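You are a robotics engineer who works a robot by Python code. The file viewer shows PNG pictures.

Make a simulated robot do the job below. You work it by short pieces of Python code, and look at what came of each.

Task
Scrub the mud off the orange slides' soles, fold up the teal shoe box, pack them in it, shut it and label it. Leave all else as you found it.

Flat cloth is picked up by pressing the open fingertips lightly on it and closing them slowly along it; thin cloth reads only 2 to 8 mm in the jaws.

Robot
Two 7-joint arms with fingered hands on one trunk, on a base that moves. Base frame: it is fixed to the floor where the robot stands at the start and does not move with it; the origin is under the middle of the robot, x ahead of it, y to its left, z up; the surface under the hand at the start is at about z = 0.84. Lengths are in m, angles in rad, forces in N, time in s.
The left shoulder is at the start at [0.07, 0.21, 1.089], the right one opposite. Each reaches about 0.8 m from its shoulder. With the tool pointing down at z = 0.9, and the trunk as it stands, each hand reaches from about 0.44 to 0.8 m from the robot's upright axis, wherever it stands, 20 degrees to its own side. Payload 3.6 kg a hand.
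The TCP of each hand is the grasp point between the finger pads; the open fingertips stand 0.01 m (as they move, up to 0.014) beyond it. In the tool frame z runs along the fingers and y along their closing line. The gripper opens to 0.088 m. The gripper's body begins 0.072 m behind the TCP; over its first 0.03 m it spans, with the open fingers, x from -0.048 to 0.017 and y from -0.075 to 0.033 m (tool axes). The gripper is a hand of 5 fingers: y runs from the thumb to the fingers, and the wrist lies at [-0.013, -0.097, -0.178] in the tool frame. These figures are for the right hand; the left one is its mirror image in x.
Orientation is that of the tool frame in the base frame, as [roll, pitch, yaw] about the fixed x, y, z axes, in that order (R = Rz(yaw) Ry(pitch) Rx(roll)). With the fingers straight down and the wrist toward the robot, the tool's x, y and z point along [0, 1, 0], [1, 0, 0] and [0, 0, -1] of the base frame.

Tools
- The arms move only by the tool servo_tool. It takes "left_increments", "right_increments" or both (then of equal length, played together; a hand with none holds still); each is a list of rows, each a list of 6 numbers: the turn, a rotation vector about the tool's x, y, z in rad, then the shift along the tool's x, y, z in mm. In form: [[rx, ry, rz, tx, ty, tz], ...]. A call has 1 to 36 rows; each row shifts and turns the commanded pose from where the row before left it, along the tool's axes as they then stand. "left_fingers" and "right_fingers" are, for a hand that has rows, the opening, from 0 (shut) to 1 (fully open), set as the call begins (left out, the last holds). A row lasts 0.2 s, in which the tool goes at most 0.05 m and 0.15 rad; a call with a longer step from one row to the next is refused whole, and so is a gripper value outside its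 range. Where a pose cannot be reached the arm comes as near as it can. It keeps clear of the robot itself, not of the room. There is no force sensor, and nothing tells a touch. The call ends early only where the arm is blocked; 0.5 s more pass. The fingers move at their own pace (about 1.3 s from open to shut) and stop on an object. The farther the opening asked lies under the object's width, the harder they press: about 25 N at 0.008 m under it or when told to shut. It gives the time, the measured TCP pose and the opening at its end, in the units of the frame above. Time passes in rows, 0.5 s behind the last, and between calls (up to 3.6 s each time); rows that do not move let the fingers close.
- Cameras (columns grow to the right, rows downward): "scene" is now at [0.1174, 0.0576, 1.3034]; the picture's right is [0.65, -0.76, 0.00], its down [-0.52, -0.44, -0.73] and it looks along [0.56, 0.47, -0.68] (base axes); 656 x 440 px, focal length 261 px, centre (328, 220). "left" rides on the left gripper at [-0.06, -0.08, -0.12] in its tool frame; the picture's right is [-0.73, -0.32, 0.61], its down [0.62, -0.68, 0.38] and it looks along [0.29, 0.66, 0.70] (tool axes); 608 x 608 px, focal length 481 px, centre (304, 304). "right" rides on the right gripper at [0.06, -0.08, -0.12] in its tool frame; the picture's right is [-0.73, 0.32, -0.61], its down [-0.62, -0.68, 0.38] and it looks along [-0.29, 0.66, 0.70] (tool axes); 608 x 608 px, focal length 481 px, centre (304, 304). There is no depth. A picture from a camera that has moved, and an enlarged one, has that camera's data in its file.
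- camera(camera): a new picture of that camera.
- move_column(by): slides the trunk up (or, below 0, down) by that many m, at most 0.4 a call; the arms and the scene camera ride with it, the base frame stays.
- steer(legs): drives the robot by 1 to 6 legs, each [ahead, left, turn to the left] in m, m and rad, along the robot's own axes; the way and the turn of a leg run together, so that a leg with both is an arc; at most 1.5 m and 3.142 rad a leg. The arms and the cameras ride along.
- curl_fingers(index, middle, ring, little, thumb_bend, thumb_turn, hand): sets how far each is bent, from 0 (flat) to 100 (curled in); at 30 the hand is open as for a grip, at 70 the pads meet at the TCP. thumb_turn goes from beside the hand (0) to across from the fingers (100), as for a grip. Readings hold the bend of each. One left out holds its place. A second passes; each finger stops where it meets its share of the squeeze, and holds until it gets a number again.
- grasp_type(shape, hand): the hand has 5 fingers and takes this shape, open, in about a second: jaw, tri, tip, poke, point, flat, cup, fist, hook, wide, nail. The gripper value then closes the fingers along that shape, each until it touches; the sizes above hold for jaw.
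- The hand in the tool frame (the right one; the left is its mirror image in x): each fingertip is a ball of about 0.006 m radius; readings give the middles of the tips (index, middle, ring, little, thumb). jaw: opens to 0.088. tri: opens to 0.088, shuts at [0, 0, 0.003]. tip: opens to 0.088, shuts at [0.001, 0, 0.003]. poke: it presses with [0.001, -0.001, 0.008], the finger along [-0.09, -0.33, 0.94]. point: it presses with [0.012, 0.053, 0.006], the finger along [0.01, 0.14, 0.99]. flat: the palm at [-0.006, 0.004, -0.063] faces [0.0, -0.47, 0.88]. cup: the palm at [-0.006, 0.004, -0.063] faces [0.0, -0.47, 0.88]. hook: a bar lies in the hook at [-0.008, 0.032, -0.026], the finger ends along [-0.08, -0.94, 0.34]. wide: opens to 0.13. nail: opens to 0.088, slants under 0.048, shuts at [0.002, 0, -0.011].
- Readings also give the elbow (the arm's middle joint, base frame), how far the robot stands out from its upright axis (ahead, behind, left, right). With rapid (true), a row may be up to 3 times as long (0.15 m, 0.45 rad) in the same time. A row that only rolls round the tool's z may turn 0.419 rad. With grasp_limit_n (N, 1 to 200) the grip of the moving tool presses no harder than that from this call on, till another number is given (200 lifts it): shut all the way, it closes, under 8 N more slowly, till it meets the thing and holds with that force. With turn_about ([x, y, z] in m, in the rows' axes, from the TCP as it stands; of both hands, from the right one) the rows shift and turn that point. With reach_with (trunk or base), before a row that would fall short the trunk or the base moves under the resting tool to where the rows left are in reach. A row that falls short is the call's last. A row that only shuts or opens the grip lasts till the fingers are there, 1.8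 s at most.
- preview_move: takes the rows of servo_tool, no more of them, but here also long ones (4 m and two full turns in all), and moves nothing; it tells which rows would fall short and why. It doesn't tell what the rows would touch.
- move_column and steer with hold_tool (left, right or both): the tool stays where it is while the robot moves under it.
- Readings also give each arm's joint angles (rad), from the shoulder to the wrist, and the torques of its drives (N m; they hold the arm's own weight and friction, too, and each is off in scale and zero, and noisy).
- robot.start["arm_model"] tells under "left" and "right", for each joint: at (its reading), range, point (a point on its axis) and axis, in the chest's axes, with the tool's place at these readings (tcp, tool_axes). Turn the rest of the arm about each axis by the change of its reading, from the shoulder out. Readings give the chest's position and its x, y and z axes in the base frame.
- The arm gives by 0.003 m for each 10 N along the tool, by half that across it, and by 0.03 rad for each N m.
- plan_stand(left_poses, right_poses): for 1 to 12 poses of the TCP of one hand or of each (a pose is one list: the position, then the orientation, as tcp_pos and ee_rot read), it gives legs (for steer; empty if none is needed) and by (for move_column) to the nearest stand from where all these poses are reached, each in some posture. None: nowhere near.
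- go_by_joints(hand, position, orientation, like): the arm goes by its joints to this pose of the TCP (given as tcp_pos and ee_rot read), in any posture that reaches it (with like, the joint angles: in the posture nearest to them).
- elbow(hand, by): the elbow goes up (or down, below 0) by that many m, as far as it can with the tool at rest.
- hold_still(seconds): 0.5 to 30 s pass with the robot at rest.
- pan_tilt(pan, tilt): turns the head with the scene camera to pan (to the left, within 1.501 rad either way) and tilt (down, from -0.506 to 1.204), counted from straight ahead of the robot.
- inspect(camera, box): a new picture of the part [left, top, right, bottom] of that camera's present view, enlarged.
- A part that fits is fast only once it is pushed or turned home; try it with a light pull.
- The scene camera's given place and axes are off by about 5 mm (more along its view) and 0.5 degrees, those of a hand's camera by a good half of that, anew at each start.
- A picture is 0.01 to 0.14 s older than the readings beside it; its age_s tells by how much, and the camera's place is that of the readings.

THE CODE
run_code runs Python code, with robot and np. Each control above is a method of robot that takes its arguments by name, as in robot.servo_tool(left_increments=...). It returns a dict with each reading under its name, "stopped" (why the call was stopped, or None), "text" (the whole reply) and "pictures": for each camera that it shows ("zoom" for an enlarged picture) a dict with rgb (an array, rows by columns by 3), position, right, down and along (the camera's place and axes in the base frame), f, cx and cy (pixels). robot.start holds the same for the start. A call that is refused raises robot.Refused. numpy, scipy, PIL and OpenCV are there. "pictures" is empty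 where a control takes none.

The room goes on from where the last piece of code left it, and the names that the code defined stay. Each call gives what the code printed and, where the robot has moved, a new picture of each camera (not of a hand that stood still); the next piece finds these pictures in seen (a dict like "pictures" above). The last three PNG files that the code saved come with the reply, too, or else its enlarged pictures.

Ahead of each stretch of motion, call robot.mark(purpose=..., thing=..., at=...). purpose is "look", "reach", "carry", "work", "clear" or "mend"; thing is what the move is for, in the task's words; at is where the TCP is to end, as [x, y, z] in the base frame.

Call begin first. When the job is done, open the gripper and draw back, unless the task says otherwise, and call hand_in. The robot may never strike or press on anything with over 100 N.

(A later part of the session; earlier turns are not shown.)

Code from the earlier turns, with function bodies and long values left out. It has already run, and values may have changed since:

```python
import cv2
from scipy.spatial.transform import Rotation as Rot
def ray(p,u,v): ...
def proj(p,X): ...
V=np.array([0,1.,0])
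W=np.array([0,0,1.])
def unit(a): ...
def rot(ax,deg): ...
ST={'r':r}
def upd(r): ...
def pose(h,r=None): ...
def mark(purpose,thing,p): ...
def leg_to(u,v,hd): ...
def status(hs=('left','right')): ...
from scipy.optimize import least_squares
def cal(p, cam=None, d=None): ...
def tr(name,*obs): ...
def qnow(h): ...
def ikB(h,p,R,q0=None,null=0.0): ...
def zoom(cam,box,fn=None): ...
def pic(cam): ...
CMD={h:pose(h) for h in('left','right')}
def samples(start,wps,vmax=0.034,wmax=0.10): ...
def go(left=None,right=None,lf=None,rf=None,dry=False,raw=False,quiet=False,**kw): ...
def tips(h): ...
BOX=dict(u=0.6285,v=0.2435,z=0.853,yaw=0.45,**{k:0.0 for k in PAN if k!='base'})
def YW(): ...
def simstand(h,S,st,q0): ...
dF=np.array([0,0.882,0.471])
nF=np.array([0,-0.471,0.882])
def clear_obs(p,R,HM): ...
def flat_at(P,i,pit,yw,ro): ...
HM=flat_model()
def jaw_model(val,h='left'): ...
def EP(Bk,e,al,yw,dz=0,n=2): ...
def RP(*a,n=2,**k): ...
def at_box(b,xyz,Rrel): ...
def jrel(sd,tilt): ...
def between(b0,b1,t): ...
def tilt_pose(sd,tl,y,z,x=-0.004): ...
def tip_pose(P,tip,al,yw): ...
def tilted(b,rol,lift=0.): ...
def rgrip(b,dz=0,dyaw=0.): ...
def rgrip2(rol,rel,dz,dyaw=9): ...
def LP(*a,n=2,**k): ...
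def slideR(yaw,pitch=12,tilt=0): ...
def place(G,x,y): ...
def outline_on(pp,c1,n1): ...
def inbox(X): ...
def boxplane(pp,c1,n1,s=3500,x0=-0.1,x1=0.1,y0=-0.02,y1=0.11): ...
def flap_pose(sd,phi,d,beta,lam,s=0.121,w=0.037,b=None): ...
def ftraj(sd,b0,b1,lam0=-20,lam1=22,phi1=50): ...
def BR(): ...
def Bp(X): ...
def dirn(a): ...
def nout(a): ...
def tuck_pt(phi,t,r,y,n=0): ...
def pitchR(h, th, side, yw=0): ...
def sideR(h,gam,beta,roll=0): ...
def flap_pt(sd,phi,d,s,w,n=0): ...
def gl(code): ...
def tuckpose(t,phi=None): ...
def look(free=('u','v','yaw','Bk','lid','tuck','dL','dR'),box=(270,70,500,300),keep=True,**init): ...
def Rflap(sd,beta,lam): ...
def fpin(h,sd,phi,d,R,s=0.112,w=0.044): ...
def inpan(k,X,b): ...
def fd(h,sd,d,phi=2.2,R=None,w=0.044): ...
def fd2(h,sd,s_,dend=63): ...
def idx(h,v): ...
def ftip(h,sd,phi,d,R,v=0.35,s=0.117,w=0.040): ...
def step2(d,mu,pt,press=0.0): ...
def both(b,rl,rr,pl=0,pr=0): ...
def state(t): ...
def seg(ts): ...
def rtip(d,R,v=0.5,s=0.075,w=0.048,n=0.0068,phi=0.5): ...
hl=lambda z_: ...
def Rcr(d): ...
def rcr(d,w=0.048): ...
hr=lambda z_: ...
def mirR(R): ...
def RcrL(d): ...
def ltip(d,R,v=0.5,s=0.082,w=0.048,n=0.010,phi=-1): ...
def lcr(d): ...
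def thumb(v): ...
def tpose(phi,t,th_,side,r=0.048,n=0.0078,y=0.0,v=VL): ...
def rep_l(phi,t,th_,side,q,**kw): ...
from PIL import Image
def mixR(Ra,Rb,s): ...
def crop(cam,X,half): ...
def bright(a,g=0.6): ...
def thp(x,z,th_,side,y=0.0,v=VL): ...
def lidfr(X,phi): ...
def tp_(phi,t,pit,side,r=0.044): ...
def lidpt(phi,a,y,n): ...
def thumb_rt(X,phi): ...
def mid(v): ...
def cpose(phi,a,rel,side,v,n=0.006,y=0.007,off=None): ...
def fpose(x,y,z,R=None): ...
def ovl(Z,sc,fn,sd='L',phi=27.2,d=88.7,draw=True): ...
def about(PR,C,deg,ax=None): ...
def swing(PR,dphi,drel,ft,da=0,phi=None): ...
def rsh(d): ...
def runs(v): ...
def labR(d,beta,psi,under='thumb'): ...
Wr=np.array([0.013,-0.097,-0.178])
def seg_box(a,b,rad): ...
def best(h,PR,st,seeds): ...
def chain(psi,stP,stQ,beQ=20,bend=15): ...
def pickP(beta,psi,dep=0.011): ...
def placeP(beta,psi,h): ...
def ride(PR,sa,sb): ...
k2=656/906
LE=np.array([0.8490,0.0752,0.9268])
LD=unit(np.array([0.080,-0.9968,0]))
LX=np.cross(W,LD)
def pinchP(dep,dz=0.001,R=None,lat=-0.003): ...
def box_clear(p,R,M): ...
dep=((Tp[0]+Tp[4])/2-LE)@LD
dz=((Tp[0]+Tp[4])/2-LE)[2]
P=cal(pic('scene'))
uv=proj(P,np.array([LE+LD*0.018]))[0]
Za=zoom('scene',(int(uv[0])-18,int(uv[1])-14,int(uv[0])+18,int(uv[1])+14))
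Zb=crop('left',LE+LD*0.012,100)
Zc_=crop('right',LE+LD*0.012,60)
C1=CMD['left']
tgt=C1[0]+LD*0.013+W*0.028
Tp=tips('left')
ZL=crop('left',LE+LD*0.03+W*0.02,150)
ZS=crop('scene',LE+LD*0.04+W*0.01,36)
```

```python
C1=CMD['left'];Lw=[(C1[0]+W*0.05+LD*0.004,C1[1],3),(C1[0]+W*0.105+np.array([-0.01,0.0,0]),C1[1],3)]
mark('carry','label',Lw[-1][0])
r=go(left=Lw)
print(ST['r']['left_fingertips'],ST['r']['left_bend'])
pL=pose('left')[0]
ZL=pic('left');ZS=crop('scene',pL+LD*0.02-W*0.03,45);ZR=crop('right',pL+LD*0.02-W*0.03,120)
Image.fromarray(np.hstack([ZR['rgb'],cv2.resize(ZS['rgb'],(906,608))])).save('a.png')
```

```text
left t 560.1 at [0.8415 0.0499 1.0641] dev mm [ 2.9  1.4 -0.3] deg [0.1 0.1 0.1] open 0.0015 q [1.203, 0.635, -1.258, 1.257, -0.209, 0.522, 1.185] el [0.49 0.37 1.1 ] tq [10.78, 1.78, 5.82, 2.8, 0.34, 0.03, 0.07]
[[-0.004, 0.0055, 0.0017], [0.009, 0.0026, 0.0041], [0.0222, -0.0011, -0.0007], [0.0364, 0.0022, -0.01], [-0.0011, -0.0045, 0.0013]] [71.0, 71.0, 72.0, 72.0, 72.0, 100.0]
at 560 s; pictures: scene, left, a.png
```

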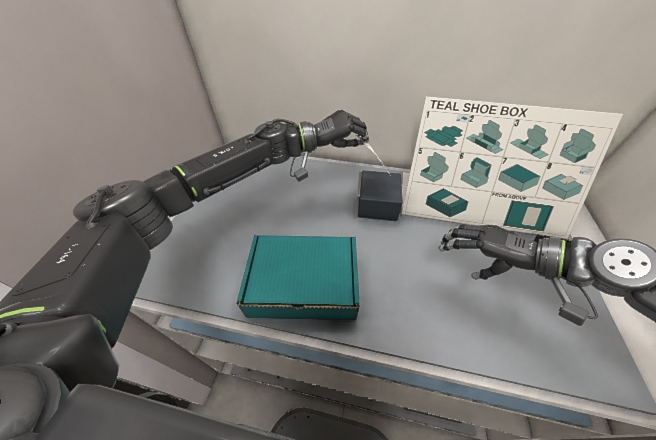

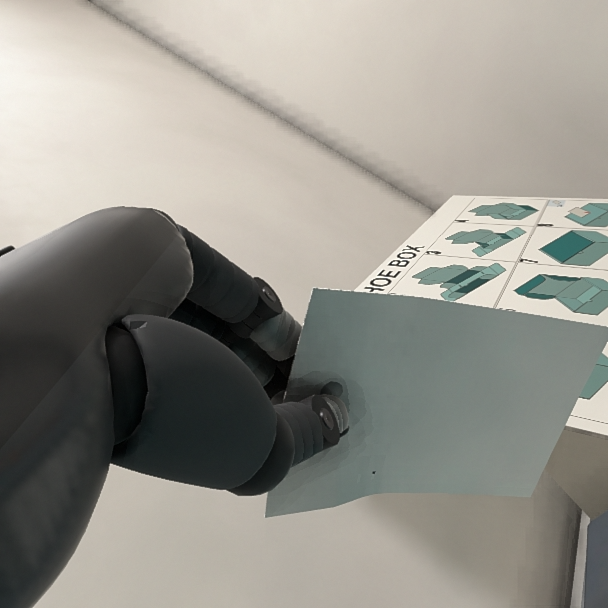

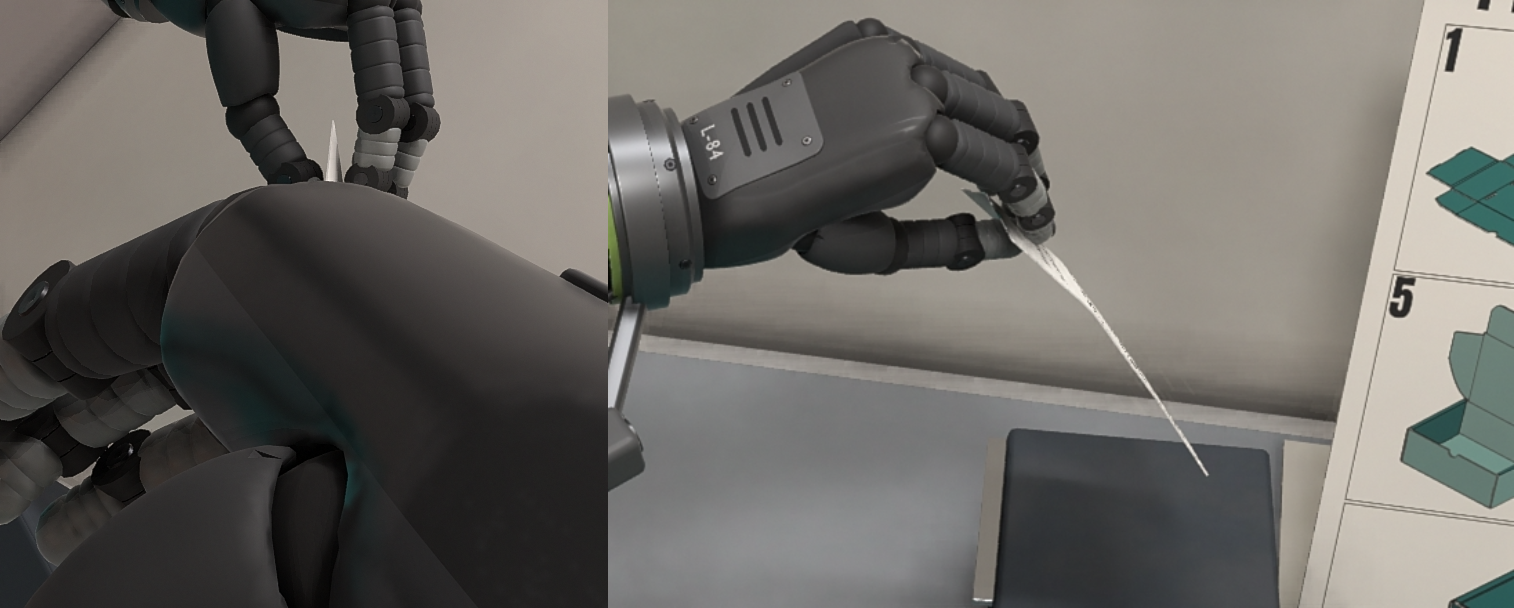

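```python
LW,LL=0.0762,0.1138
def lab_pts(x,s,w):
    # x: pos(3) of tab-end middle, rotvec(3), curvature; s along, w to the label's left (seen from top, tab toward viewer)
    R=Rot.from_rotvec(x[3:6]).as_matrix();k=x[6] if abs(x[6])>1e-6 else 1e-6
    s=np.asarray(s,float);w=np.asarray(w,float)
    return x[:3]+np.stack([np.sin(k*s)/k,w,-(1-np.cos(k*s))/k],-1)@R.T
ZLc,ZSc=cal(ZL),cal(ZS);pL,RL=pose('left')
obsL=[((0,-LW/2),(313,288)),((0,LW/2),(266,517)),((LL,LW/2),(531,496))]
def res(x):
    o=[(proj(ZLc,lab_pts(x,[s],[w]))[0]-uv) for (s,w),uv in obsL]
    # near edge passes (608,326); far-end edge passes (608,342)
    E=proj(ZLc,lab_pts(x,[LL-0.01,LL,LL],[-LW/2,-LW/2,LW/2]))
    def dl(a,b,p): t=unit(np.r_[b-a,0])[:2];return (p-a)@np.array([-t[1],t[0]])
    o.append([dl(E[0],E[1],np.array([607,325.])),dl(E[1],E[2],np.array([607,341.]))])
    o.append(0.7*(proj(ZSc,lab_pts(x,[0],[-LW/2]))[0]-np.array([(961-608)*k2,189*k2])))
    F_=proj(ZSc,lab_pts(x,[LL,LL],[-LW/2,LW/2]));o.append(0.5*(F_[F_[:,1].argmax()]-np.array([(1207-608)*k2,475*k2])))
    return np.concatenate(o)
R0_=np.stack([LD*np.cos(0.8)-W*np.sin(0.8),LX,LD*np.sin(0.8)+W*np.cos(0.8)],1)
sol=least_squares(res,np.r_[pL-0.012*R0_[:,0],Rot.from_matrix(R0_).as_rotvec(),1.0],x_scale=[.001]*3+[.01]*3+[.5]);xL=sol.x;print(sol.fun.round(1),xL.round(4))
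CR=lab_pts(xL,[0,0,LL,LL],[-LW/2,LW/2,-LW/2,LW/2]);print('corners bench',CR.round(4));CT=(CR-pL)@RL;print('tool',CT.round(4))
Rl=Rot.from_rotvec(xL[3:6]).as_matrix();print('label axes in tool',(RL.T@Rl).round(3));print('bench',Rl.round(3));print('pinch in label',(pL+RL@[0,0,0.002]-xL[:3])@Rl)
def draw_lab(Z,x,sc=1):
    im=cv2.resize(Z['rgb'],None,fx=sc,fy=sc).copy();ss=np.linspace(0,LL,12)
    X=np.vstack([lab_pts(x,ss,0*ss-LW/2),lab_pts(x,ss[::-1],0*ss+LW/2)]);cv2.polylines(im,[(proj(cal(Z),X)*sc).astype(np.int32)],True,(255,0,0),1);return im
Image.fromarray(np.hstack([draw_lab(ZL,xL),cv2.resize(draw_lab(ZS,xL),(906,608))])).save('a.png')
```

```text
[-8.4  4.6 -5.2 -0.7  3.3 -0.4  2.6 -2.  17.7 27.8 -6.7  0.7] [ 0.8387  0.0621  1.0685  0.7217  1.3722 -1.2818 -9.7791]
corners bench [[ 0.8034  0.053   1.0798]
 [ 0.8739  0.0711  1.0572]
 [ 0.7977 -0.0217  1.002 ]
 [ 0.8682 -0.0036  0.9794]]
tool [[-0.0265  0.0084 -0.0305]
 [ 0.0349 -0.0167  0.0069]
 [-0.0867 -0.0071  0.0578]
 [-0.0253 -0.0322  0.0952]]
label axes in tool [[-0.578  0.806 -0.125]
 [-0.615 -0.33   0.717]
 [ 0.536  0.491  0.686]]
bench [[-0.243  0.925  0.291]
 [-0.227  0.237 -0.945]
 [-0.943 -0.296  0.153]]
pinch in label [0.0073 0.0021 0.013 ]
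at 560 s; pictures: a.png
```

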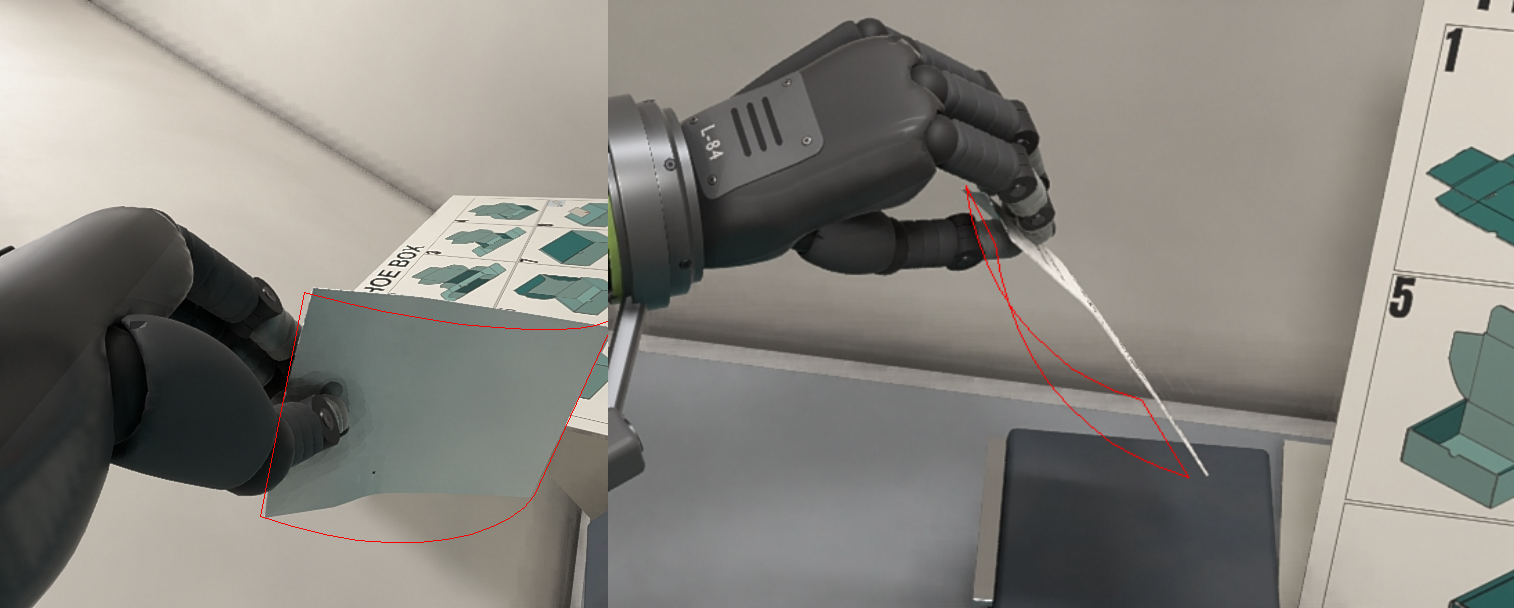

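```python
sc_=lambda a,b:((a-608)*k2,b*k2)
NT=tr('near tab',(ZL,313,288),(ZS,*sc_(961,189)));FE=tr('far end',(ZL,531,496),(ZS,*sc_(1207,475)))
print(np.linalg.norm(NT-FE),np.hypot(LW,LL))
oS=ZSc['position']
curve=np.array([(961,189),(1008,235),(1050,272),(1090,303),(1128,355),(1165,410),(1207,475)],float)
def on_sheet(uv):
    o,d=ray(ZLc,*uv);ts=np.linspace(0.08,0.35,2700);X=o+ts[:,None]*d;p_=proj(ZSc,X)/k2+[608,0]
    dd=p_[:,0]-np.interp(p_[:,1],curve[:,1],curve[:,0]);i=abs(dd).argmin();return X[i],p_[i].round(0)
for nm,uv in[('far tab',(266,517)),('near end',(614,327)),('near edge1',(390,292)),('near edge2',(500,308)),('far edge1',(340,506)),('far edge2',(375,494)),('far edge3',(450,493))]:
    X,p_=on_sheet(uv);print(nm,X.round(4),p_,'d NT %.4f d FE %.4f'%(np.linalg.norm(X-NT),np.linalg.norm(X-FE)))
print(pL,oS)
P=cal(pic('scene'));uv=proj(P,np.array([pL+LD*0.01-W*0.01]))[0]
Za=zoom('scene',(int(uv[0])-18,int(uv[1])-14,int(uv[0])+18,int(uv[1])+14))
Image.fromarray(cv2.resize(Za['rgb'],None,fx=1.7,fy=1.7,interpolation=cv2.INTER_CUBIC)).save('a.png')
Zb=zoom('left',(248,230,608,590));Image.fromarray(cv2.resize(bright(Zb['rgb'],0.8),None,fx=1.5,fy=1.5)).save('b.png')
```

```text
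near tab [0.804  0.0602 1.0863] [0.0112 0.0112]
far end [ 0.8817 -0.0303  0.9571] [0.016 0.016]
0.17579743413876806 0.13695575928014125
far tab [0.8717 0.0713 1.0557] [964. 192.] d NT 0.0751 d FE 0.1420
near end [ 0.8043 -0.0284  0.9979] [1207.  477.] d NT 0.1251 d FE 0.0875
near edge1 [0.8066 0.0265 1.064 ] [1074.  291.] d NT 0.0405 d FE 0.1425
near edge2 [ 0.8064 -0.0005  1.0341] [1143.  377.] d NT 0.0801 d FE 0.1117
far edge1 [0.8719 0.0516 1.0386] [1015.  241.] d NT 0.0834 d FE 0.1159
far edge2 [0.8702 0.0403 1.0309] [1043.  266.] d NT 0.0885 d FE 0.1028
far edge3 [0.8753 0.015  1.0066] [1105.  323.] d NT 0.1160 d FE 0.0674
[0.8415 0.0499 1.0641] [0.3043 0.0154 1.3951]
at 560 s; pictures: a.png, b.png
```

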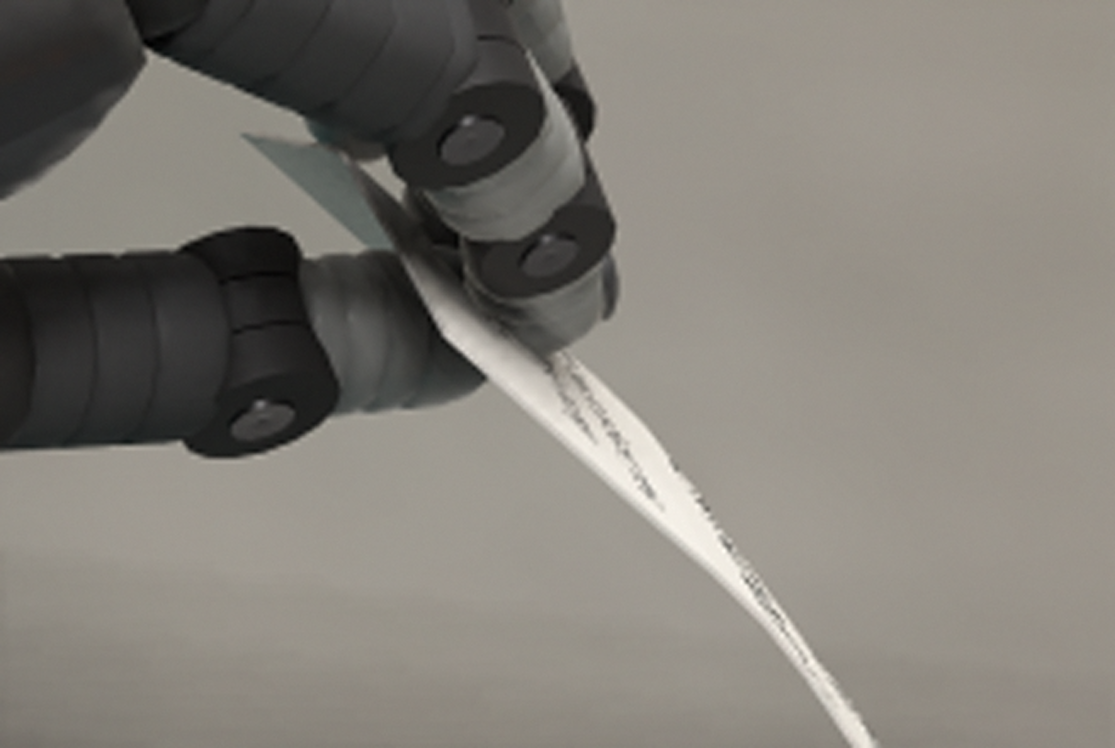

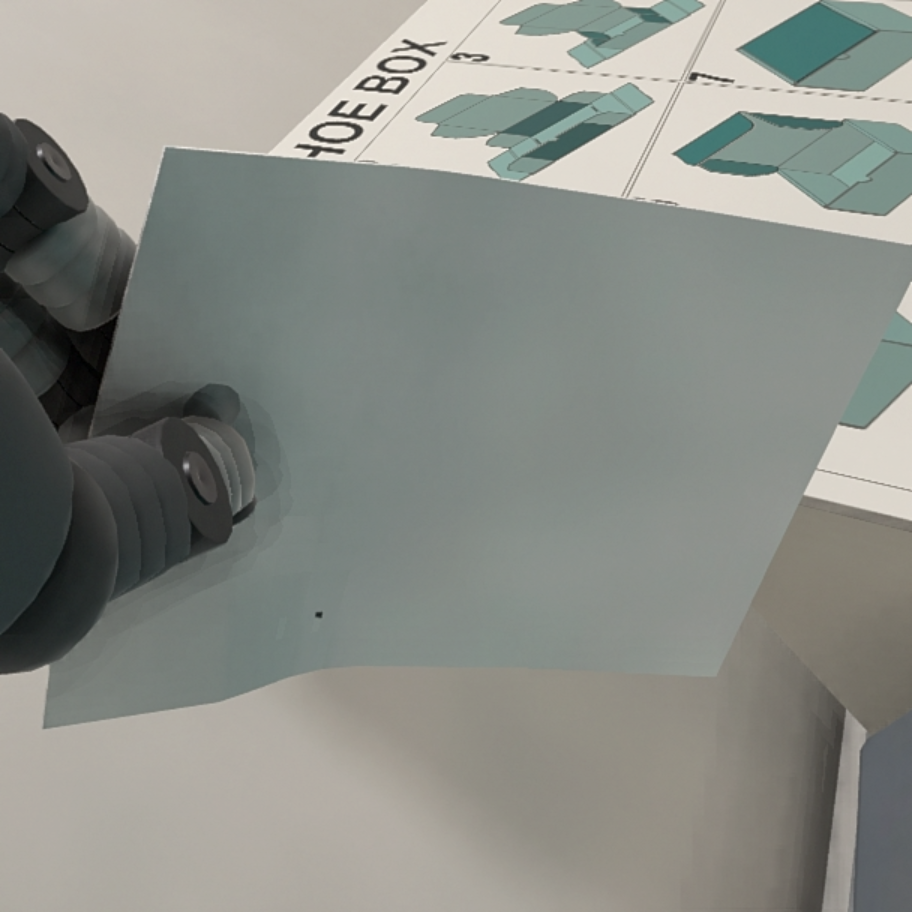

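```python
NT=tr('near tab',(ZL,313,288),(Za,445/1.7,338/1.7));FT=tr('far tab',(ZL,266,517),(Za,243/1.7,135/1.7));NE=tr('near end',(ZL,614,327),(ZS,*sc_(1207,475)))
FE,p_=on_sheet((531,496));print('far end',FE,p_)
for a,b in[(NT,FT),(NT,NE),(FT,FE),(NE,FE),(NT,FE),(FT,NE)]: print(round(np.linalg.norm(a-b),4),end=' ')
CR=np.array([NT,FT,NE,FE]);CT=(CR-pL)@RL;print();print('tool',CT.round(4))
ax=unit((NE+FE-NT-FT)/2);wv=unit(FE-NE);wv0=unit(FT-NT);print('axis',ax.round(3),'end width dir',wv.round(3),'tab width dir',wv0.round(3))
wm=unit(wv-ax*(wv@ax));Rlab=np.stack([ax,wm,np.cross(ax,wm)],1);RlT=RL.T@Rlab;print(RlT.round(3));print('pinch in label',(pL+RL@[0,0,0.002]-(NT+FT)/2)@Rlab)
```

```text
near tab [0.8051 0.0479 1.0801] [0.0004 0.0004]
far tab [0.8716 0.072  1.0562] [0.0007 0.0007]
near end [ 0.8045 -0.0283  0.9981] [0.0003 0.0003]
far end [ 0.8743 -0.0086  0.9777] [1156.  396.]
0.0746 0.1119 0.1126 0.0754 0.1359 0.1339 
tool [[-0.0273  0.012  -0.0265]
 [ 0.033  -0.0182  0.0056]
 [-0.085  -0.0057  0.0678]
 [-0.0228 -0.0302  0.1026]]
axis [ 0.009 -0.699 -0.715] end width dir [ 0.926  0.262 -0.272] tab width dir [ 0.89   0.323 -0.32 ]
[[-0.506  0.835  0.217]
 [-0.132 -0.323  0.937]
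 [ 0.852  0.445  0.274]]
pinch in label [0.0116 0.0021 0.0057]
at 560 s; pictures: none, as the robot has not moved
```

```python
ZLID=0.0755
def lab_hand(gam,roll=0,yaw=0):
    g=np.radians(gam);ax=np.array([np.cos(g),0,-np.sin(g)]);Rl=np.stack([ax,V,np.cross(ax,V)],1)
    return BR()@rot(W,yaw)@rot(ax,roll)@Rl@RlT.T
EndT=(CT[2]+CT[3])/2;TabT=(CT[0]+CT[1])/2;PinT=np.array([0,0,0.002])
def by_end(gam,h,x=0.0569,y=-0.02): R=lab_hand(gam);return Bp([x,y,ZLID+h])-R@EndT,R
M0=jaw_model(0.0,'left');M2=jaw_model(0.25,'left')
for gam in(45,35,25,18,12):
    p,R=by_end(gam,0);print(gam,inbox(p).round(3),'z',(BR().T@R[:,2]).round(2),'y',(BR().T@R[:,1]).round(2),'wr',(p+R@Wr).round(3),box_clear(p,R,M0),box_clear(p,R,M2),'mat',clear_obs(p,R,M0)['mat'],'cam',(p+R@[-0.064,-0.088,-0.128]).round(3))
qU=qnow('left');up=CMD['left'];stP=(0.1727,0.0002,1.189,-0.3)
for stQ in[(0.05,-0.10,1.189,20),(0.05,-0.14,1.189,28),(0.02,-0.14,1.189,28),(0.02,-0.17,1.189,20),(0.02,-0.12,1.189,35)]:
  for g2 in (35,):
    s1=ride(up,stP,stQ);Q1=by_end(40,0.015);R2=lab_hand(g2);Q2=(Bp([-0.044,-0.018,ZLID+0.022]),R2)
    S=samples(s1,[(Q1[0]+[0,0,0.02],Q1[1],14),Q1+(2,),Q2+(4,)]);o=simstand('left',S,stQ,qU)
    print(stQ,s1[0].round(2),'err %.4f mg %.2f'%(max(x[0] for x in o),min(x[1] for x in o)),o[-5][2].round(2),o[-1][2].round(2),'el',o[-1][3][3].round(2),'wr',o[-1][3][5].round(2),'elv %.2f'%max(x[3][3][1] for x in o),'step %.2f'%abs(np.diff([x[2] for x in o],axis=0)).max())
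for g2 in(40,35,30,25):
    R2=lab_hand(g2);p=Bp([-0.044,-0.018,ZLID+0.022]);print(g2,box_clear(p,R2,M0),box_clear(p,R2,M2),clear_obs(p,R2,M0)['mat'],(p+R2@Wr).round(3))
```

```text
45 [-0.012 -0.019  0.151] z [ 0.8   0.45 -0.41] y [ 0.57 -0.32  0.76] wr [0.37  0.035 1.01 ] (0.054, 37) (0.053, 30) mat 0.089 cam [0.438 0.002 0.957]
35 [-0.024 -0.019  0.138] z [ 0.86  0.45 -0.26] y [ 0.43 -0.32  0.84] wr [0.36  0.033 0.962] (0.037, 33) (0.035, 32) mat 0.054 cam [0.436 0.002 0.921]
25 [-0.034 -0.019  0.123] z [ 0.89  0.45 -0.11] y [ 0.28 -0.32  0.91] wr [0.358 0.032 0.913] (0.013, 33) (0.012, 33) mat 0.018 cam [0.441 0.003 0.884]
18 [-0.039 -0.019  0.112] z [ 0.9   0.45 -0.  ] y [ 0.16 -0.32  0.93] wr [0.362 0.033 0.879] (-0.003, 33) (-0.004, 32) mat -0.006 cam [0.447 0.004 0.86 ]
12 [-0.042 -0.019  0.102] z [0.89 0.45 0.09] y [ 0.07 -0.32  0.94] wr [0.369 0.034 0.851] (-0.013, 32) (-0.013, 32) mat -0.017 cam [0.455 0.006 0.839]
(0.05, -0.1, 1.189, 20) [0.66 0.18 1.06] err 0.0001 mg 0.12 [ 0.61  0.36 -1.19  1.96 -1.01 -1.28  0.85] [ 0.5   0.38 -1.29  1.83 -1.28 -1.3   1.11] el [0.15 0.25 0.94] wr [0.34 0.03 0.92] elv 0.37 step 0.20
(0.05, -0.14, 1.189, 28) [0.61 0.22 1.06] err 0.0002 mg 0.29 [ 0.63  0.3  -1.17  1.87 -0.98 -1.11  0.88] [ 0.52  0.33 -1.26  1.76 -1.29 -1.12  1.17] el [0.12 0.22 0.93] wr [0.34 0.03 0.92] elv 0.34 step 0.18
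(0.02, -0.14, 1.189, 28) [0.58 0.22 1.06] err 0.0001 mg 0.33 [ 0.67  0.24 -1.15  1.75 -0.97 -1.06  0.91] [ 0.56  0.27 -1.24  1.64 -1.28 -1.08  1.2 ] el [0.11 0.2  0.94] wr [0.34 0.03 0.92] elv 0.34 step 0.17
(0.02, -0.17, 1.189, 20) [0.63 0.11 1.06] err 0.0002 mg 0.32 [ 0.6   0.46 -1.04  1.88 -0.95 -1.08  0.92] [ 0.48  0.47 -1.11  1.77 -1.27 -1.1   1.21] el [0.11 0.21 0.94] wr [0.34 0.03 0.92] elv 0.30 step 0.17
(0.02, -0.12, 1.189, 35) [0.54 0.3  1.06] err 0.0001 mg 0.35 [ 0.71  0.07 -1.23  1.63 -0.99 -1.03  0.93] [ 0.61  0.11 -1.33  1.53 -1.3  -1.06  1.22] el [0.1  0.2  0.94] wr [0.34 0.03 0.92] elv 0.36 step 0.17
40 (0.003, 32) (-0.003, 30) 0.042 [0.338 0.029 0.939]
35 (-0.001, 32) (-0.005, 30) 0.031 [0.34  0.029 0.921]
30 (-0.005, 32) (-0.007, 31) 0.019 [0.343 0.03  0.904]
25 (-0.009, 32) (-0.009, 31) 0.009 [0.348 0.031 0.887]
at 560 s; pictures: none, as the robot has not moved
```

```python
names=[k for k,v in globals().items() if callable(v) and getattr(v,'__module__',None) in (None,'__main__',go.__module__) and not k.startswith('_')]
print(names)
for k,v in list(globals().items()):
    if isinstance(v,np.ndarray) and v.ndim==2 and v.shape[1] in(3,4) and v.shape[0] in (4,5) and abs(v).max()<0.13: print(k,v.round(4).tolist())
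print(dF,nF)
```

```text
['ray', 'onz', 'proj', 'tri', 'top', 'save', 'zoom', 'B', 'T', 'topT', 'fk_chest', 'unit', 'RZY', 'rot', 'rodr', 'fk', 'jac', 'ik', 'sweep', 'show', 'upd', 'pose', 'eul', 'mark', 'leg_to', 'status', 'tealness', 'toB', 'cal', 'patch', 'best', 'res', 'resid', 'tr', 'chest', 'qnow', 'fkB', 'ikB', 'campos', 'pic', 'ang', 'samples', 'rows_of', 'build', 'simq', 'go', 'tips', 'RP', 'bsec', 'green', 'brender', 'bfit', 'planeview', 'nvec', 'cost', 'soleimg', 'sole', 'soleR', 'mix', 'BR', 'brushpose', 'force', 'oval', 'swivels', 'showsw', 'toolview', 'vline', 'onplane', 'tipat', 'mir', 'frames', 'bp', 'polys', 'overlay', 'ov', 'edgepts', 'EP', 'eworld', 'inpoly', 'visible', 'fit', 'boxzoom', 'look', 'tiltx', 'YW', 'bx', 'front_pose', 'inpanel', 'rest', 'simstand', 'rep', 'swing', 'sw', 'sw2', 'sw3', 'flatR', 'flat_model', 'drawhand', 'clear_obs', 'pan_dist', 'back_pose', 'thumb_at', 'pan_dist_raw', 'obs_raw', 'sol_pose', 'ear_pt', 'flat_at', 'chk', 'wall_pose', 'fpinch', 'lift', 'bx0', 'side_b', 'side_pt', 'fhold', 'fdeep', 'jawR', 'jt', 'roll_pose', 'lR', 'jaw_model', 'epin', 'at_box', 'jrel', 'v_', 'between', 'tilt_pose', 'tip_pose', 'tilted', 'rgrip', 'rgrip2', 'LP', 'slideR', 'place', 'outline_on', 'inbox', 'boxplane', 'flap_pose', 'ftraj', 'Bp', 'dirn', 'nout', 'tuck_pt', 'pitchR', 'sideR', 'flap_pt', 'gl', 'tuckpose', 'hl', 'Rflap', 'fpin', 'inpan', 'fd', 'fd2', 'idx', 'ftip', 'step2', 'both', 'state', 'seg', 'rtip', 'Rcr', 'rcr', 'hr', 'mirR', 'RcrL', 'ltip', 'lcr', 'thumb', 'tpose', 'rep_l', 'mixR', 'crop', 'bright', 'thp', 'lidfr', 'tp_', 'ovl', 'lidpt', 'thumb_rt', 'mid', 'cpose', 'fpose', 'about', 'rsh', 'runs', 'labR', 'pickP', 'placeP', 'seg_box', 'chain', 'ride', 'pinchP', 'box_clear', 'lab_pts', 'draw_lab', 'sc_', 'on_sheet', 'lab_hand', 'by_end']
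f [[-0.0297, -0.0063, 0.007], [-0.033, 0.0072, 0.0054], [-0.0336, 0.0215, 0.0051], [-0.028, 0.0369, 0.0101]]
TL [[-0.0052, 0.0248, 0.0033], [0.0099, 0.0572, 0.0023], [0.0226, 0.0209, 0.0014], [0.036, 0.0235, -0.0108], [0.0001, -0.0218, 0.0019]]
TT [[0.006, 0.0221, 0.0043], [-0.0087, -0.0063, -0.0056], [-0.0231, 0.0219, -0.0001], [-0.0353, 0.0234, -0.0099], [-0.001, -0.0375, 0.0012]]
CT [[-0.0273, 0.012, -0.0265], [0.033, -0.0182, 0.0056], [-0.085, -0.0057, 0.0678], [-0.0228, -0.0302, 0.1026]]
[0.    0.882 0.471] [ 0.    -0.471  0.882]
at 560 s; pictures: none, as the robot has not moved
```

```python
FT=HM[[5,11,17,23,40],:3].copy()
stQ=(0.04,-0.13,1.189,28)
for yw in(0,10,20):
    p,R=flat_at(Bp([0.04,0.0,ZLID+0.0065]),1,6,yw,0);e,mg,q,J=simstand('right',[(p,R)],stQ,qnow('right'))[0];print(yw,round(e,4),round(mg,2),q.round(2),J[3].round(2),J[5].round(3))
lg=leg_to(0.04,-0.13,28);print(lg)
mark('carry','label',ride(CMD['left'],stP,stQ)[0])
r=upd(robot.steer(legs=[lg]));print(r['stopped'])
for h in('left','right'): CMD[h]=pose(h)
status()
V1,b_=look(free=('u','v','yaw','F'),box=(300,140,480,290),keep=False)
```

```text
0 0.0001 0.61 [ 1.05  0.64 -1.25  1.22  2.13 -0.8  -1.21] [ 0.48 -0.32  1.07] [ 0.654 -0.089  1.016]
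10 0.0 0.88 [ 1.06  0.74 -1.33  1.44  1.95 -0.54 -0.89] [ 0.48 -0.35  1.07] [ 0.614 -0.094  1.016]
20 0.0 0.9 [ 1.18  0.79 -1.57  1.62  1.48 -0.29 -0.23] [ 0.49 -0.36  1.1 ] [ 0.574 -0.092  1.016]
[-0.15911019687169334, -0.10090338738311311, 0.49367151713747676]
None
t 562.4 base [ 0.0427 -0.14  ] 28.9 chest [ 0.048  -0.136   1.1874] out [0.702, 0.267, 0.443, 0.57]
left p [0.608  0.2315 1.0651] z [ 0.776 -0.319 -0.545] y [ 0.342 -0.513  0.787] open 0.0015 q [1.201, 0.637, -1.258, 1.258, -0.208, 0.522, 1.187] el [0.146 0.342 1.1  ] tq [10.68, 1.59, 5.9, 2.33, 0.32, 0.22, 0.01] bend [71.0, 71.0, 72.0, 72.0, 69.0, 100.0]
right p [ 0.5188 -0.0732  0.9726] z [-0.053  0.458 -0.888] y [-0.108  0.881  0.461] open 0.0693 q [0.953, 1.314, -1.213, 2.053, 2.236, -0.534, -1.054] el [ 0.425 -0.499  1.135] tq [7.66, 3.85, 5.05, 1.41, 0.43, 0.31, 0.04] bend [38.0, 38.0, 38.0, 38.0, 40.0, 99.0]
fit {'u': (np.float64(0.5675), 0.1), 'v': (np.float64(0.13), 0.1), 'yaw': (np.float64(11.0), 0.0), 'F': (np.float64(88.7), 0.1)}
at 562 s; pictures: scene, right, left, a.png, b.png
```

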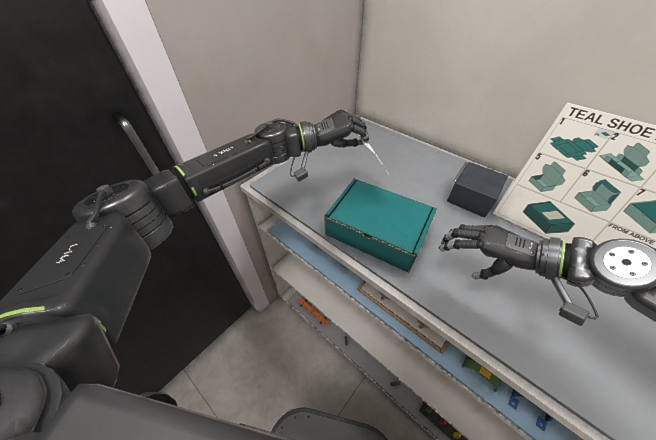

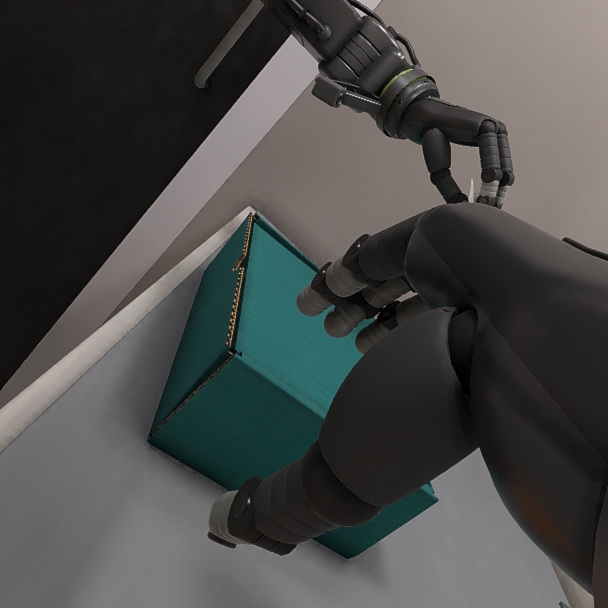

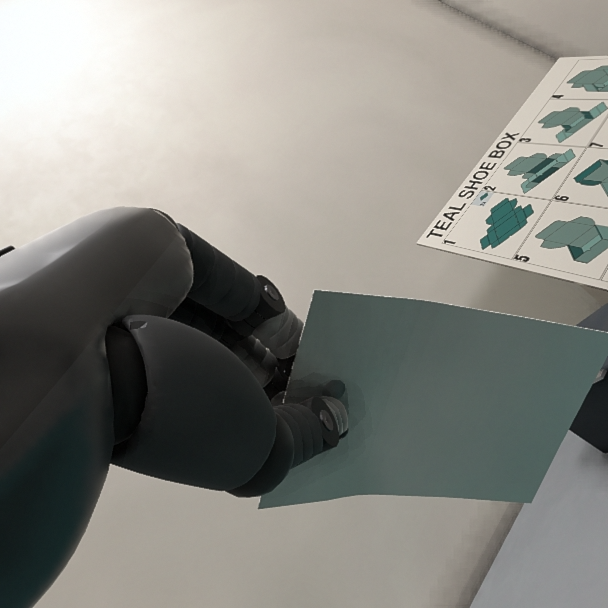

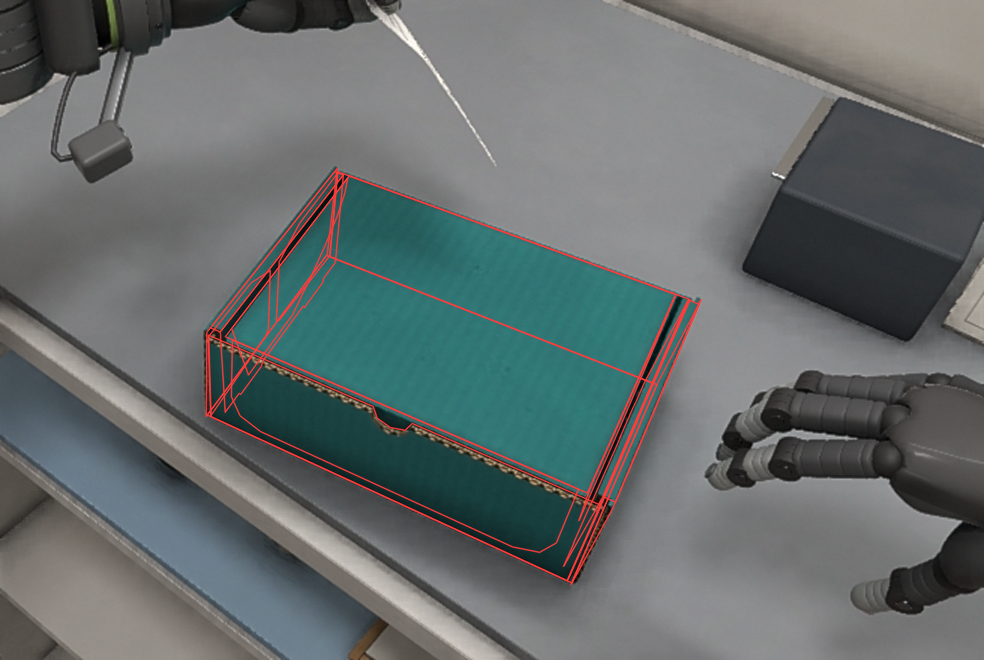

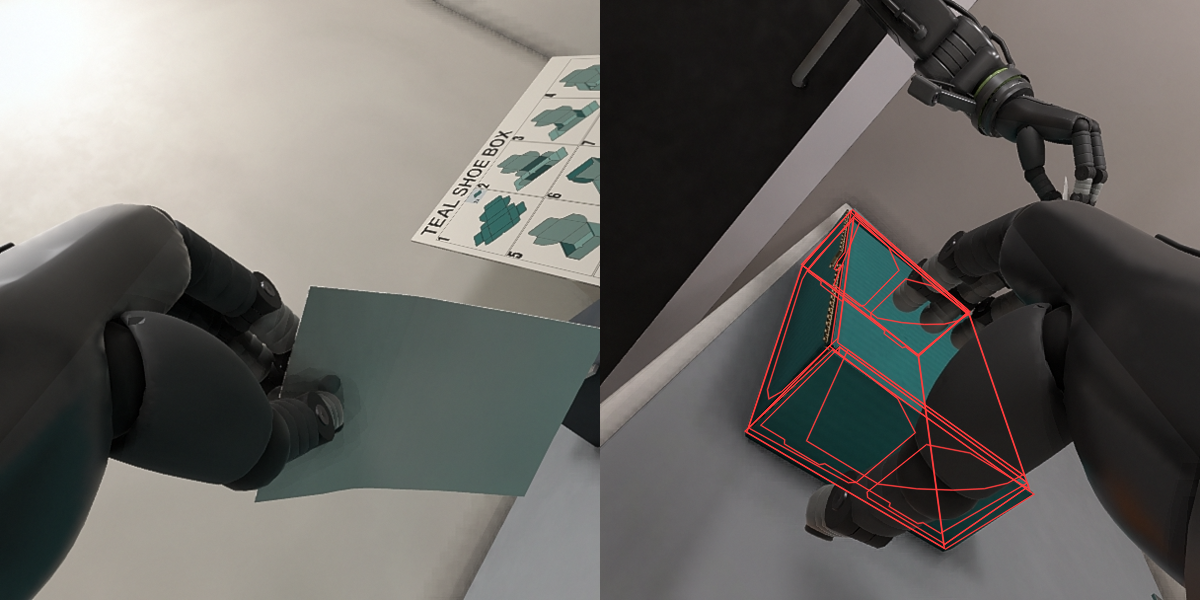

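```python
BOX.update(u=0.5672,v=0.130,yaw=11.05)
Q1=by_end(43,0.016);Q1=(Q1[0]+np.array([0.003,-0.001,0]),Q1[1]);C1=CMD['left']
Lw=[((C1[0]+Q1[0])/2+[0,0,0.008],mixR(C1[1],Q1[1],0.55),6),Q1+(6,)]
RH=flat_at(Bp([0.042,-0.10,ZLID+0.035]),1,14,8,0)
Rw=[RH+(12,)]
S=go(left=Lw,right=Rw,dry=True);q=qnow('left');qr=qnow('right')
for (p,R),(p2,R2) in zip(S['left'],S['right']):
    q,e,J=ikB('left',p,R,q);X=inbox(p+CT@R.T);Xr=p2+HM[:,:3]@R2.T;Xl=p+M0[:,:3]@R.T
    d=(np.linalg.norm(Xr[:,None]-Xl[None],axis=2)-HM[:,3][:,None]-M0[:,3][None]).min()
    print(q.round(2),'label zmin %.3f'%(X[:,2].min()-ZLID),box_clear(p,R,M0),box_clear(p2,R2,HM),'hands %.3f'%d,'R-label %.3f'%(np.linalg.norm(Xr[:,None]-(p+CT@R.T)[None],axis=2).min()),{k:v for k,v in clear_obs(p2,R2,HM).items() if v<0.04 and k!='label'})
```

```text
left 12 rows, max 15.2 0.113
 sim left err 0.0000 margin 0.25 q [ 0.73  0.28 -1.23  1.86 -0.85 -1.17  0.85] elbow v 0.23..0.34 zmin 0.97
right 12 rows, max 13.2 0.027
 sim right err 0.0002 margin 0.48 q [ 1.15  1.   -1.32  1.59  1.98 -0.76 -0.86] elbow v -0.50..-0.42 zmin 1.11
every row is in reach
[ 1.18  0.65 -1.25  1.33 -0.21  0.43  1.17] label zmin 0.050 (0.102, 37) (0.087, 11) hands 0.220 R-label 0.166 {}
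[ 1.14  0.68 -1.23  1.45 -0.22  0.26  1.14] label zmin 0.048 (0.097, 37) (0.083, 11) hands 0.207 R-label 0.156 {}
[ 1.09  0.7  -1.21  1.58 -0.25  0.06  1.1 ] label zmin 0.046 (0.094, 37) (0.078, 11) hands 0.191 R-label 0.144 {}
[ 1.03  0.69 -1.18  1.7  -0.29 -0.15  1.06] label zmin 0.044 (0.091, 37) (0.072, 11) hands 0.173 R-label 0.131 {}
[ 0.98  0.66 -1.16  1.79 -0.34 -0.35  1.02] label zmin 0.041 (0.088, 37) (0.065, 11) hands 0.155 R-label 0.118 {}
[ 0.93  0.62 -1.15  1.85 -0.4  -0.52  0.99] label zmin 0.039 (0.085, 37) (0.058, 11) hands 0.141 R-label 0.105 {}
[ 0.89  0.57 -1.16  1.89 -0.47 -0.66  0.95] label zmin 0.036 (0.08, 37) (0.051, 11) hands 0.128 R-label 0.092 {}
[ 0.84  0.5  -1.16  1.91 -0.56 -0.81  0.92] label zmin 0.031 (0.075, 37) (0.044, 11) hands 0.114 R-label 0.079 {}
[ 0.8   0.43 -1.18  1.91 -0.66 -0.94  0.89] label zmin 0.026 (0.069, 37) (0.038, 11) hands 0.104 R-label 0.069 {}
[ 0.77  0.37 -1.2   1.9  -0.74 -1.05  0.87] label zmin 0.021 (0.063, 37) (0.033, 11) hands 0.095 R-label 0.059 {}
[ 0.74  0.31 -1.22  1.88 -0.81 -1.13  0.86] label zmin 0.018 (0.059, 37) (0.029, 11) hands 0.088 R-label 0.052 {}
[ 0.73  0.28 -1.23  1.86 -0.85 -1.17  0.85] label zmin 0.015 (0.056, 37) (0.027, 11) hands 0.085 R-label 0.048 {}
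at 562 s; pictures: scene
```

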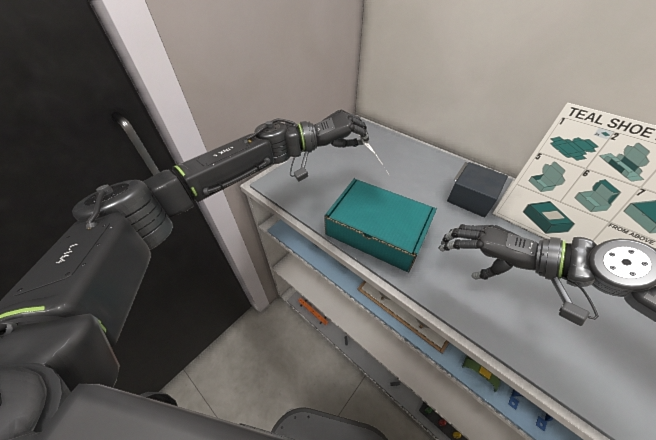

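```python
mark('carry','label',Lw[-1][0])
r=upd(robot.grasp_type(shape='flat',hand='right'));print(r['stopped'],r['right_fingertips'])
r=go(left=Lw,right=Rw)
pL,RL=pose('left');print('pred',inbox(pL+CT@RL.T).round(4))
ZS=crop('scene',Bp([0.02,-0.02,0.10]),50);ZL=pic('left');ZR=pic('right')
Image.fromarray(cv2.resize(ZS['rgb'],None,fx=2,fy=2,interpolation=cv2.INTER_CUBIC)).save('a.png')
```

```text
None [[0.0093, 0.0778, -0.0176], [-0.0084, 0.0879, -0.0148], [-0.0272, 0.0805, -0.0179], [-0.0441, 0.06, -0.0261], [0.0396, 0.0441, -0.0379]]
left t 566.4 at [0.5575 0.1064 1.0158] dev mm [-2.2 -1.4 -1.7] deg [-0.1 -0.1 -0.1] open 0.0021 q [0.735, 0.286, -1.241, 1.871, -0.853, -1.182, 0.855] el [0.16 0.23 0.97] tq [7.87, -0.6, 4.17, 5.92, -0.44, 0.07, 0.0]
right t 566.4 at [ 0.6249 -0.0388  0.9246] dev mm [ 2.   2.4 -2.7] deg [-0.  -0.   0.2] open 0.0805 q [1.152, 1.0, -1.332, 1.585, 1.986, -0.756, -0.871] el [ 0.48 -0.42  1.12] tq [11.67, 2.64, 5.12, 1.59, 0.4, 0.44, 0.05]
pred [[-0.023  -0.0597  0.169 ]
 [-0.0266  0.0147  0.1636]
 [ 0.0567 -0.0605  0.0905]
 [ 0.0579  0.0148  0.0892]]
at 566 s; pictures: scene, right, left, a.png
```

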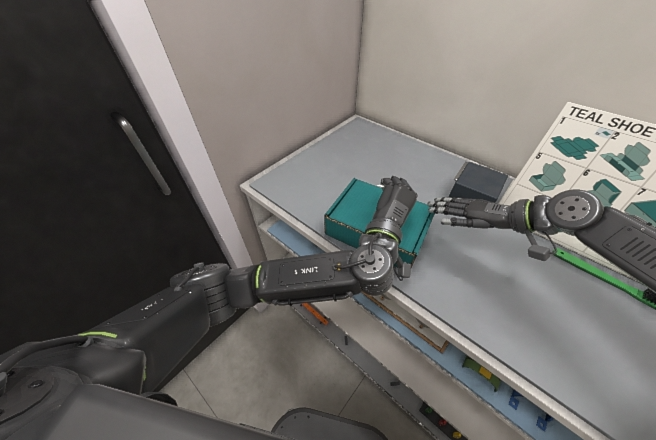

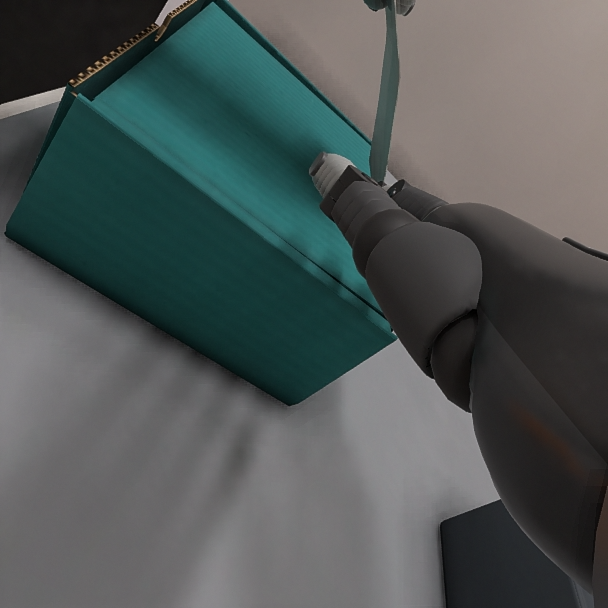

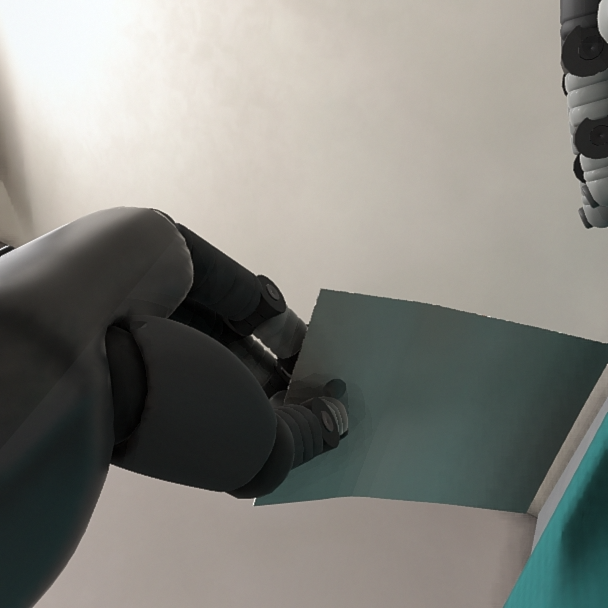

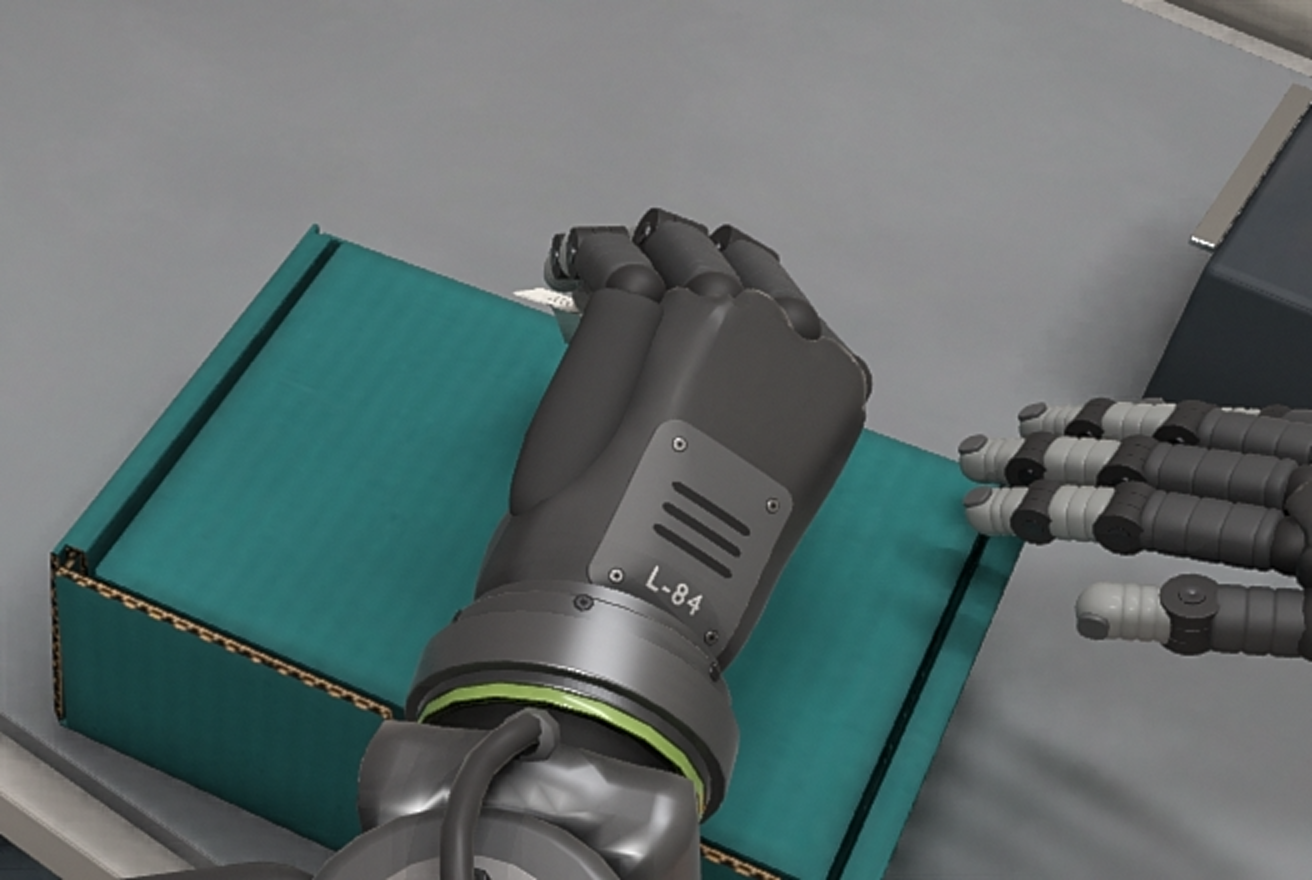

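```python
Zr=zoom('right',(290,0,500,210));Zl=zoom('left',(408,320,608,520))
def dots(Z,X,sc=1):
    im=cv2.resize(bright(Z['rgb'],0.7),None,fx=sc,fy=sc,interpolation=cv2.INTER_CUBIC).copy()
    for i,a in enumerate(proj(cal(Z),X)*sc): cv2.circle(im,(int(a[0]),int(a[1])),3,(255,0,0),-1);cv2.putText(im,str(i),(int(a[0])+5,int(a[1])),0,0.5,(255,0,0),1)
    return im
X=pL+CT@RL.T
Image.fromarray(dots(Zr,X,1.5)).save('a.png');Image.fromarray(dots(Zl,X,1.5)).save('b.png')
print(inbox(cal(Zr)['position']),inbox(cal(Zl)['position']))
```

```text
[-0.0499 -0.2774  0.1704] [-0.1369 -0.0996  0.1199]
at 566 s; pictures: a.png, b.png
```

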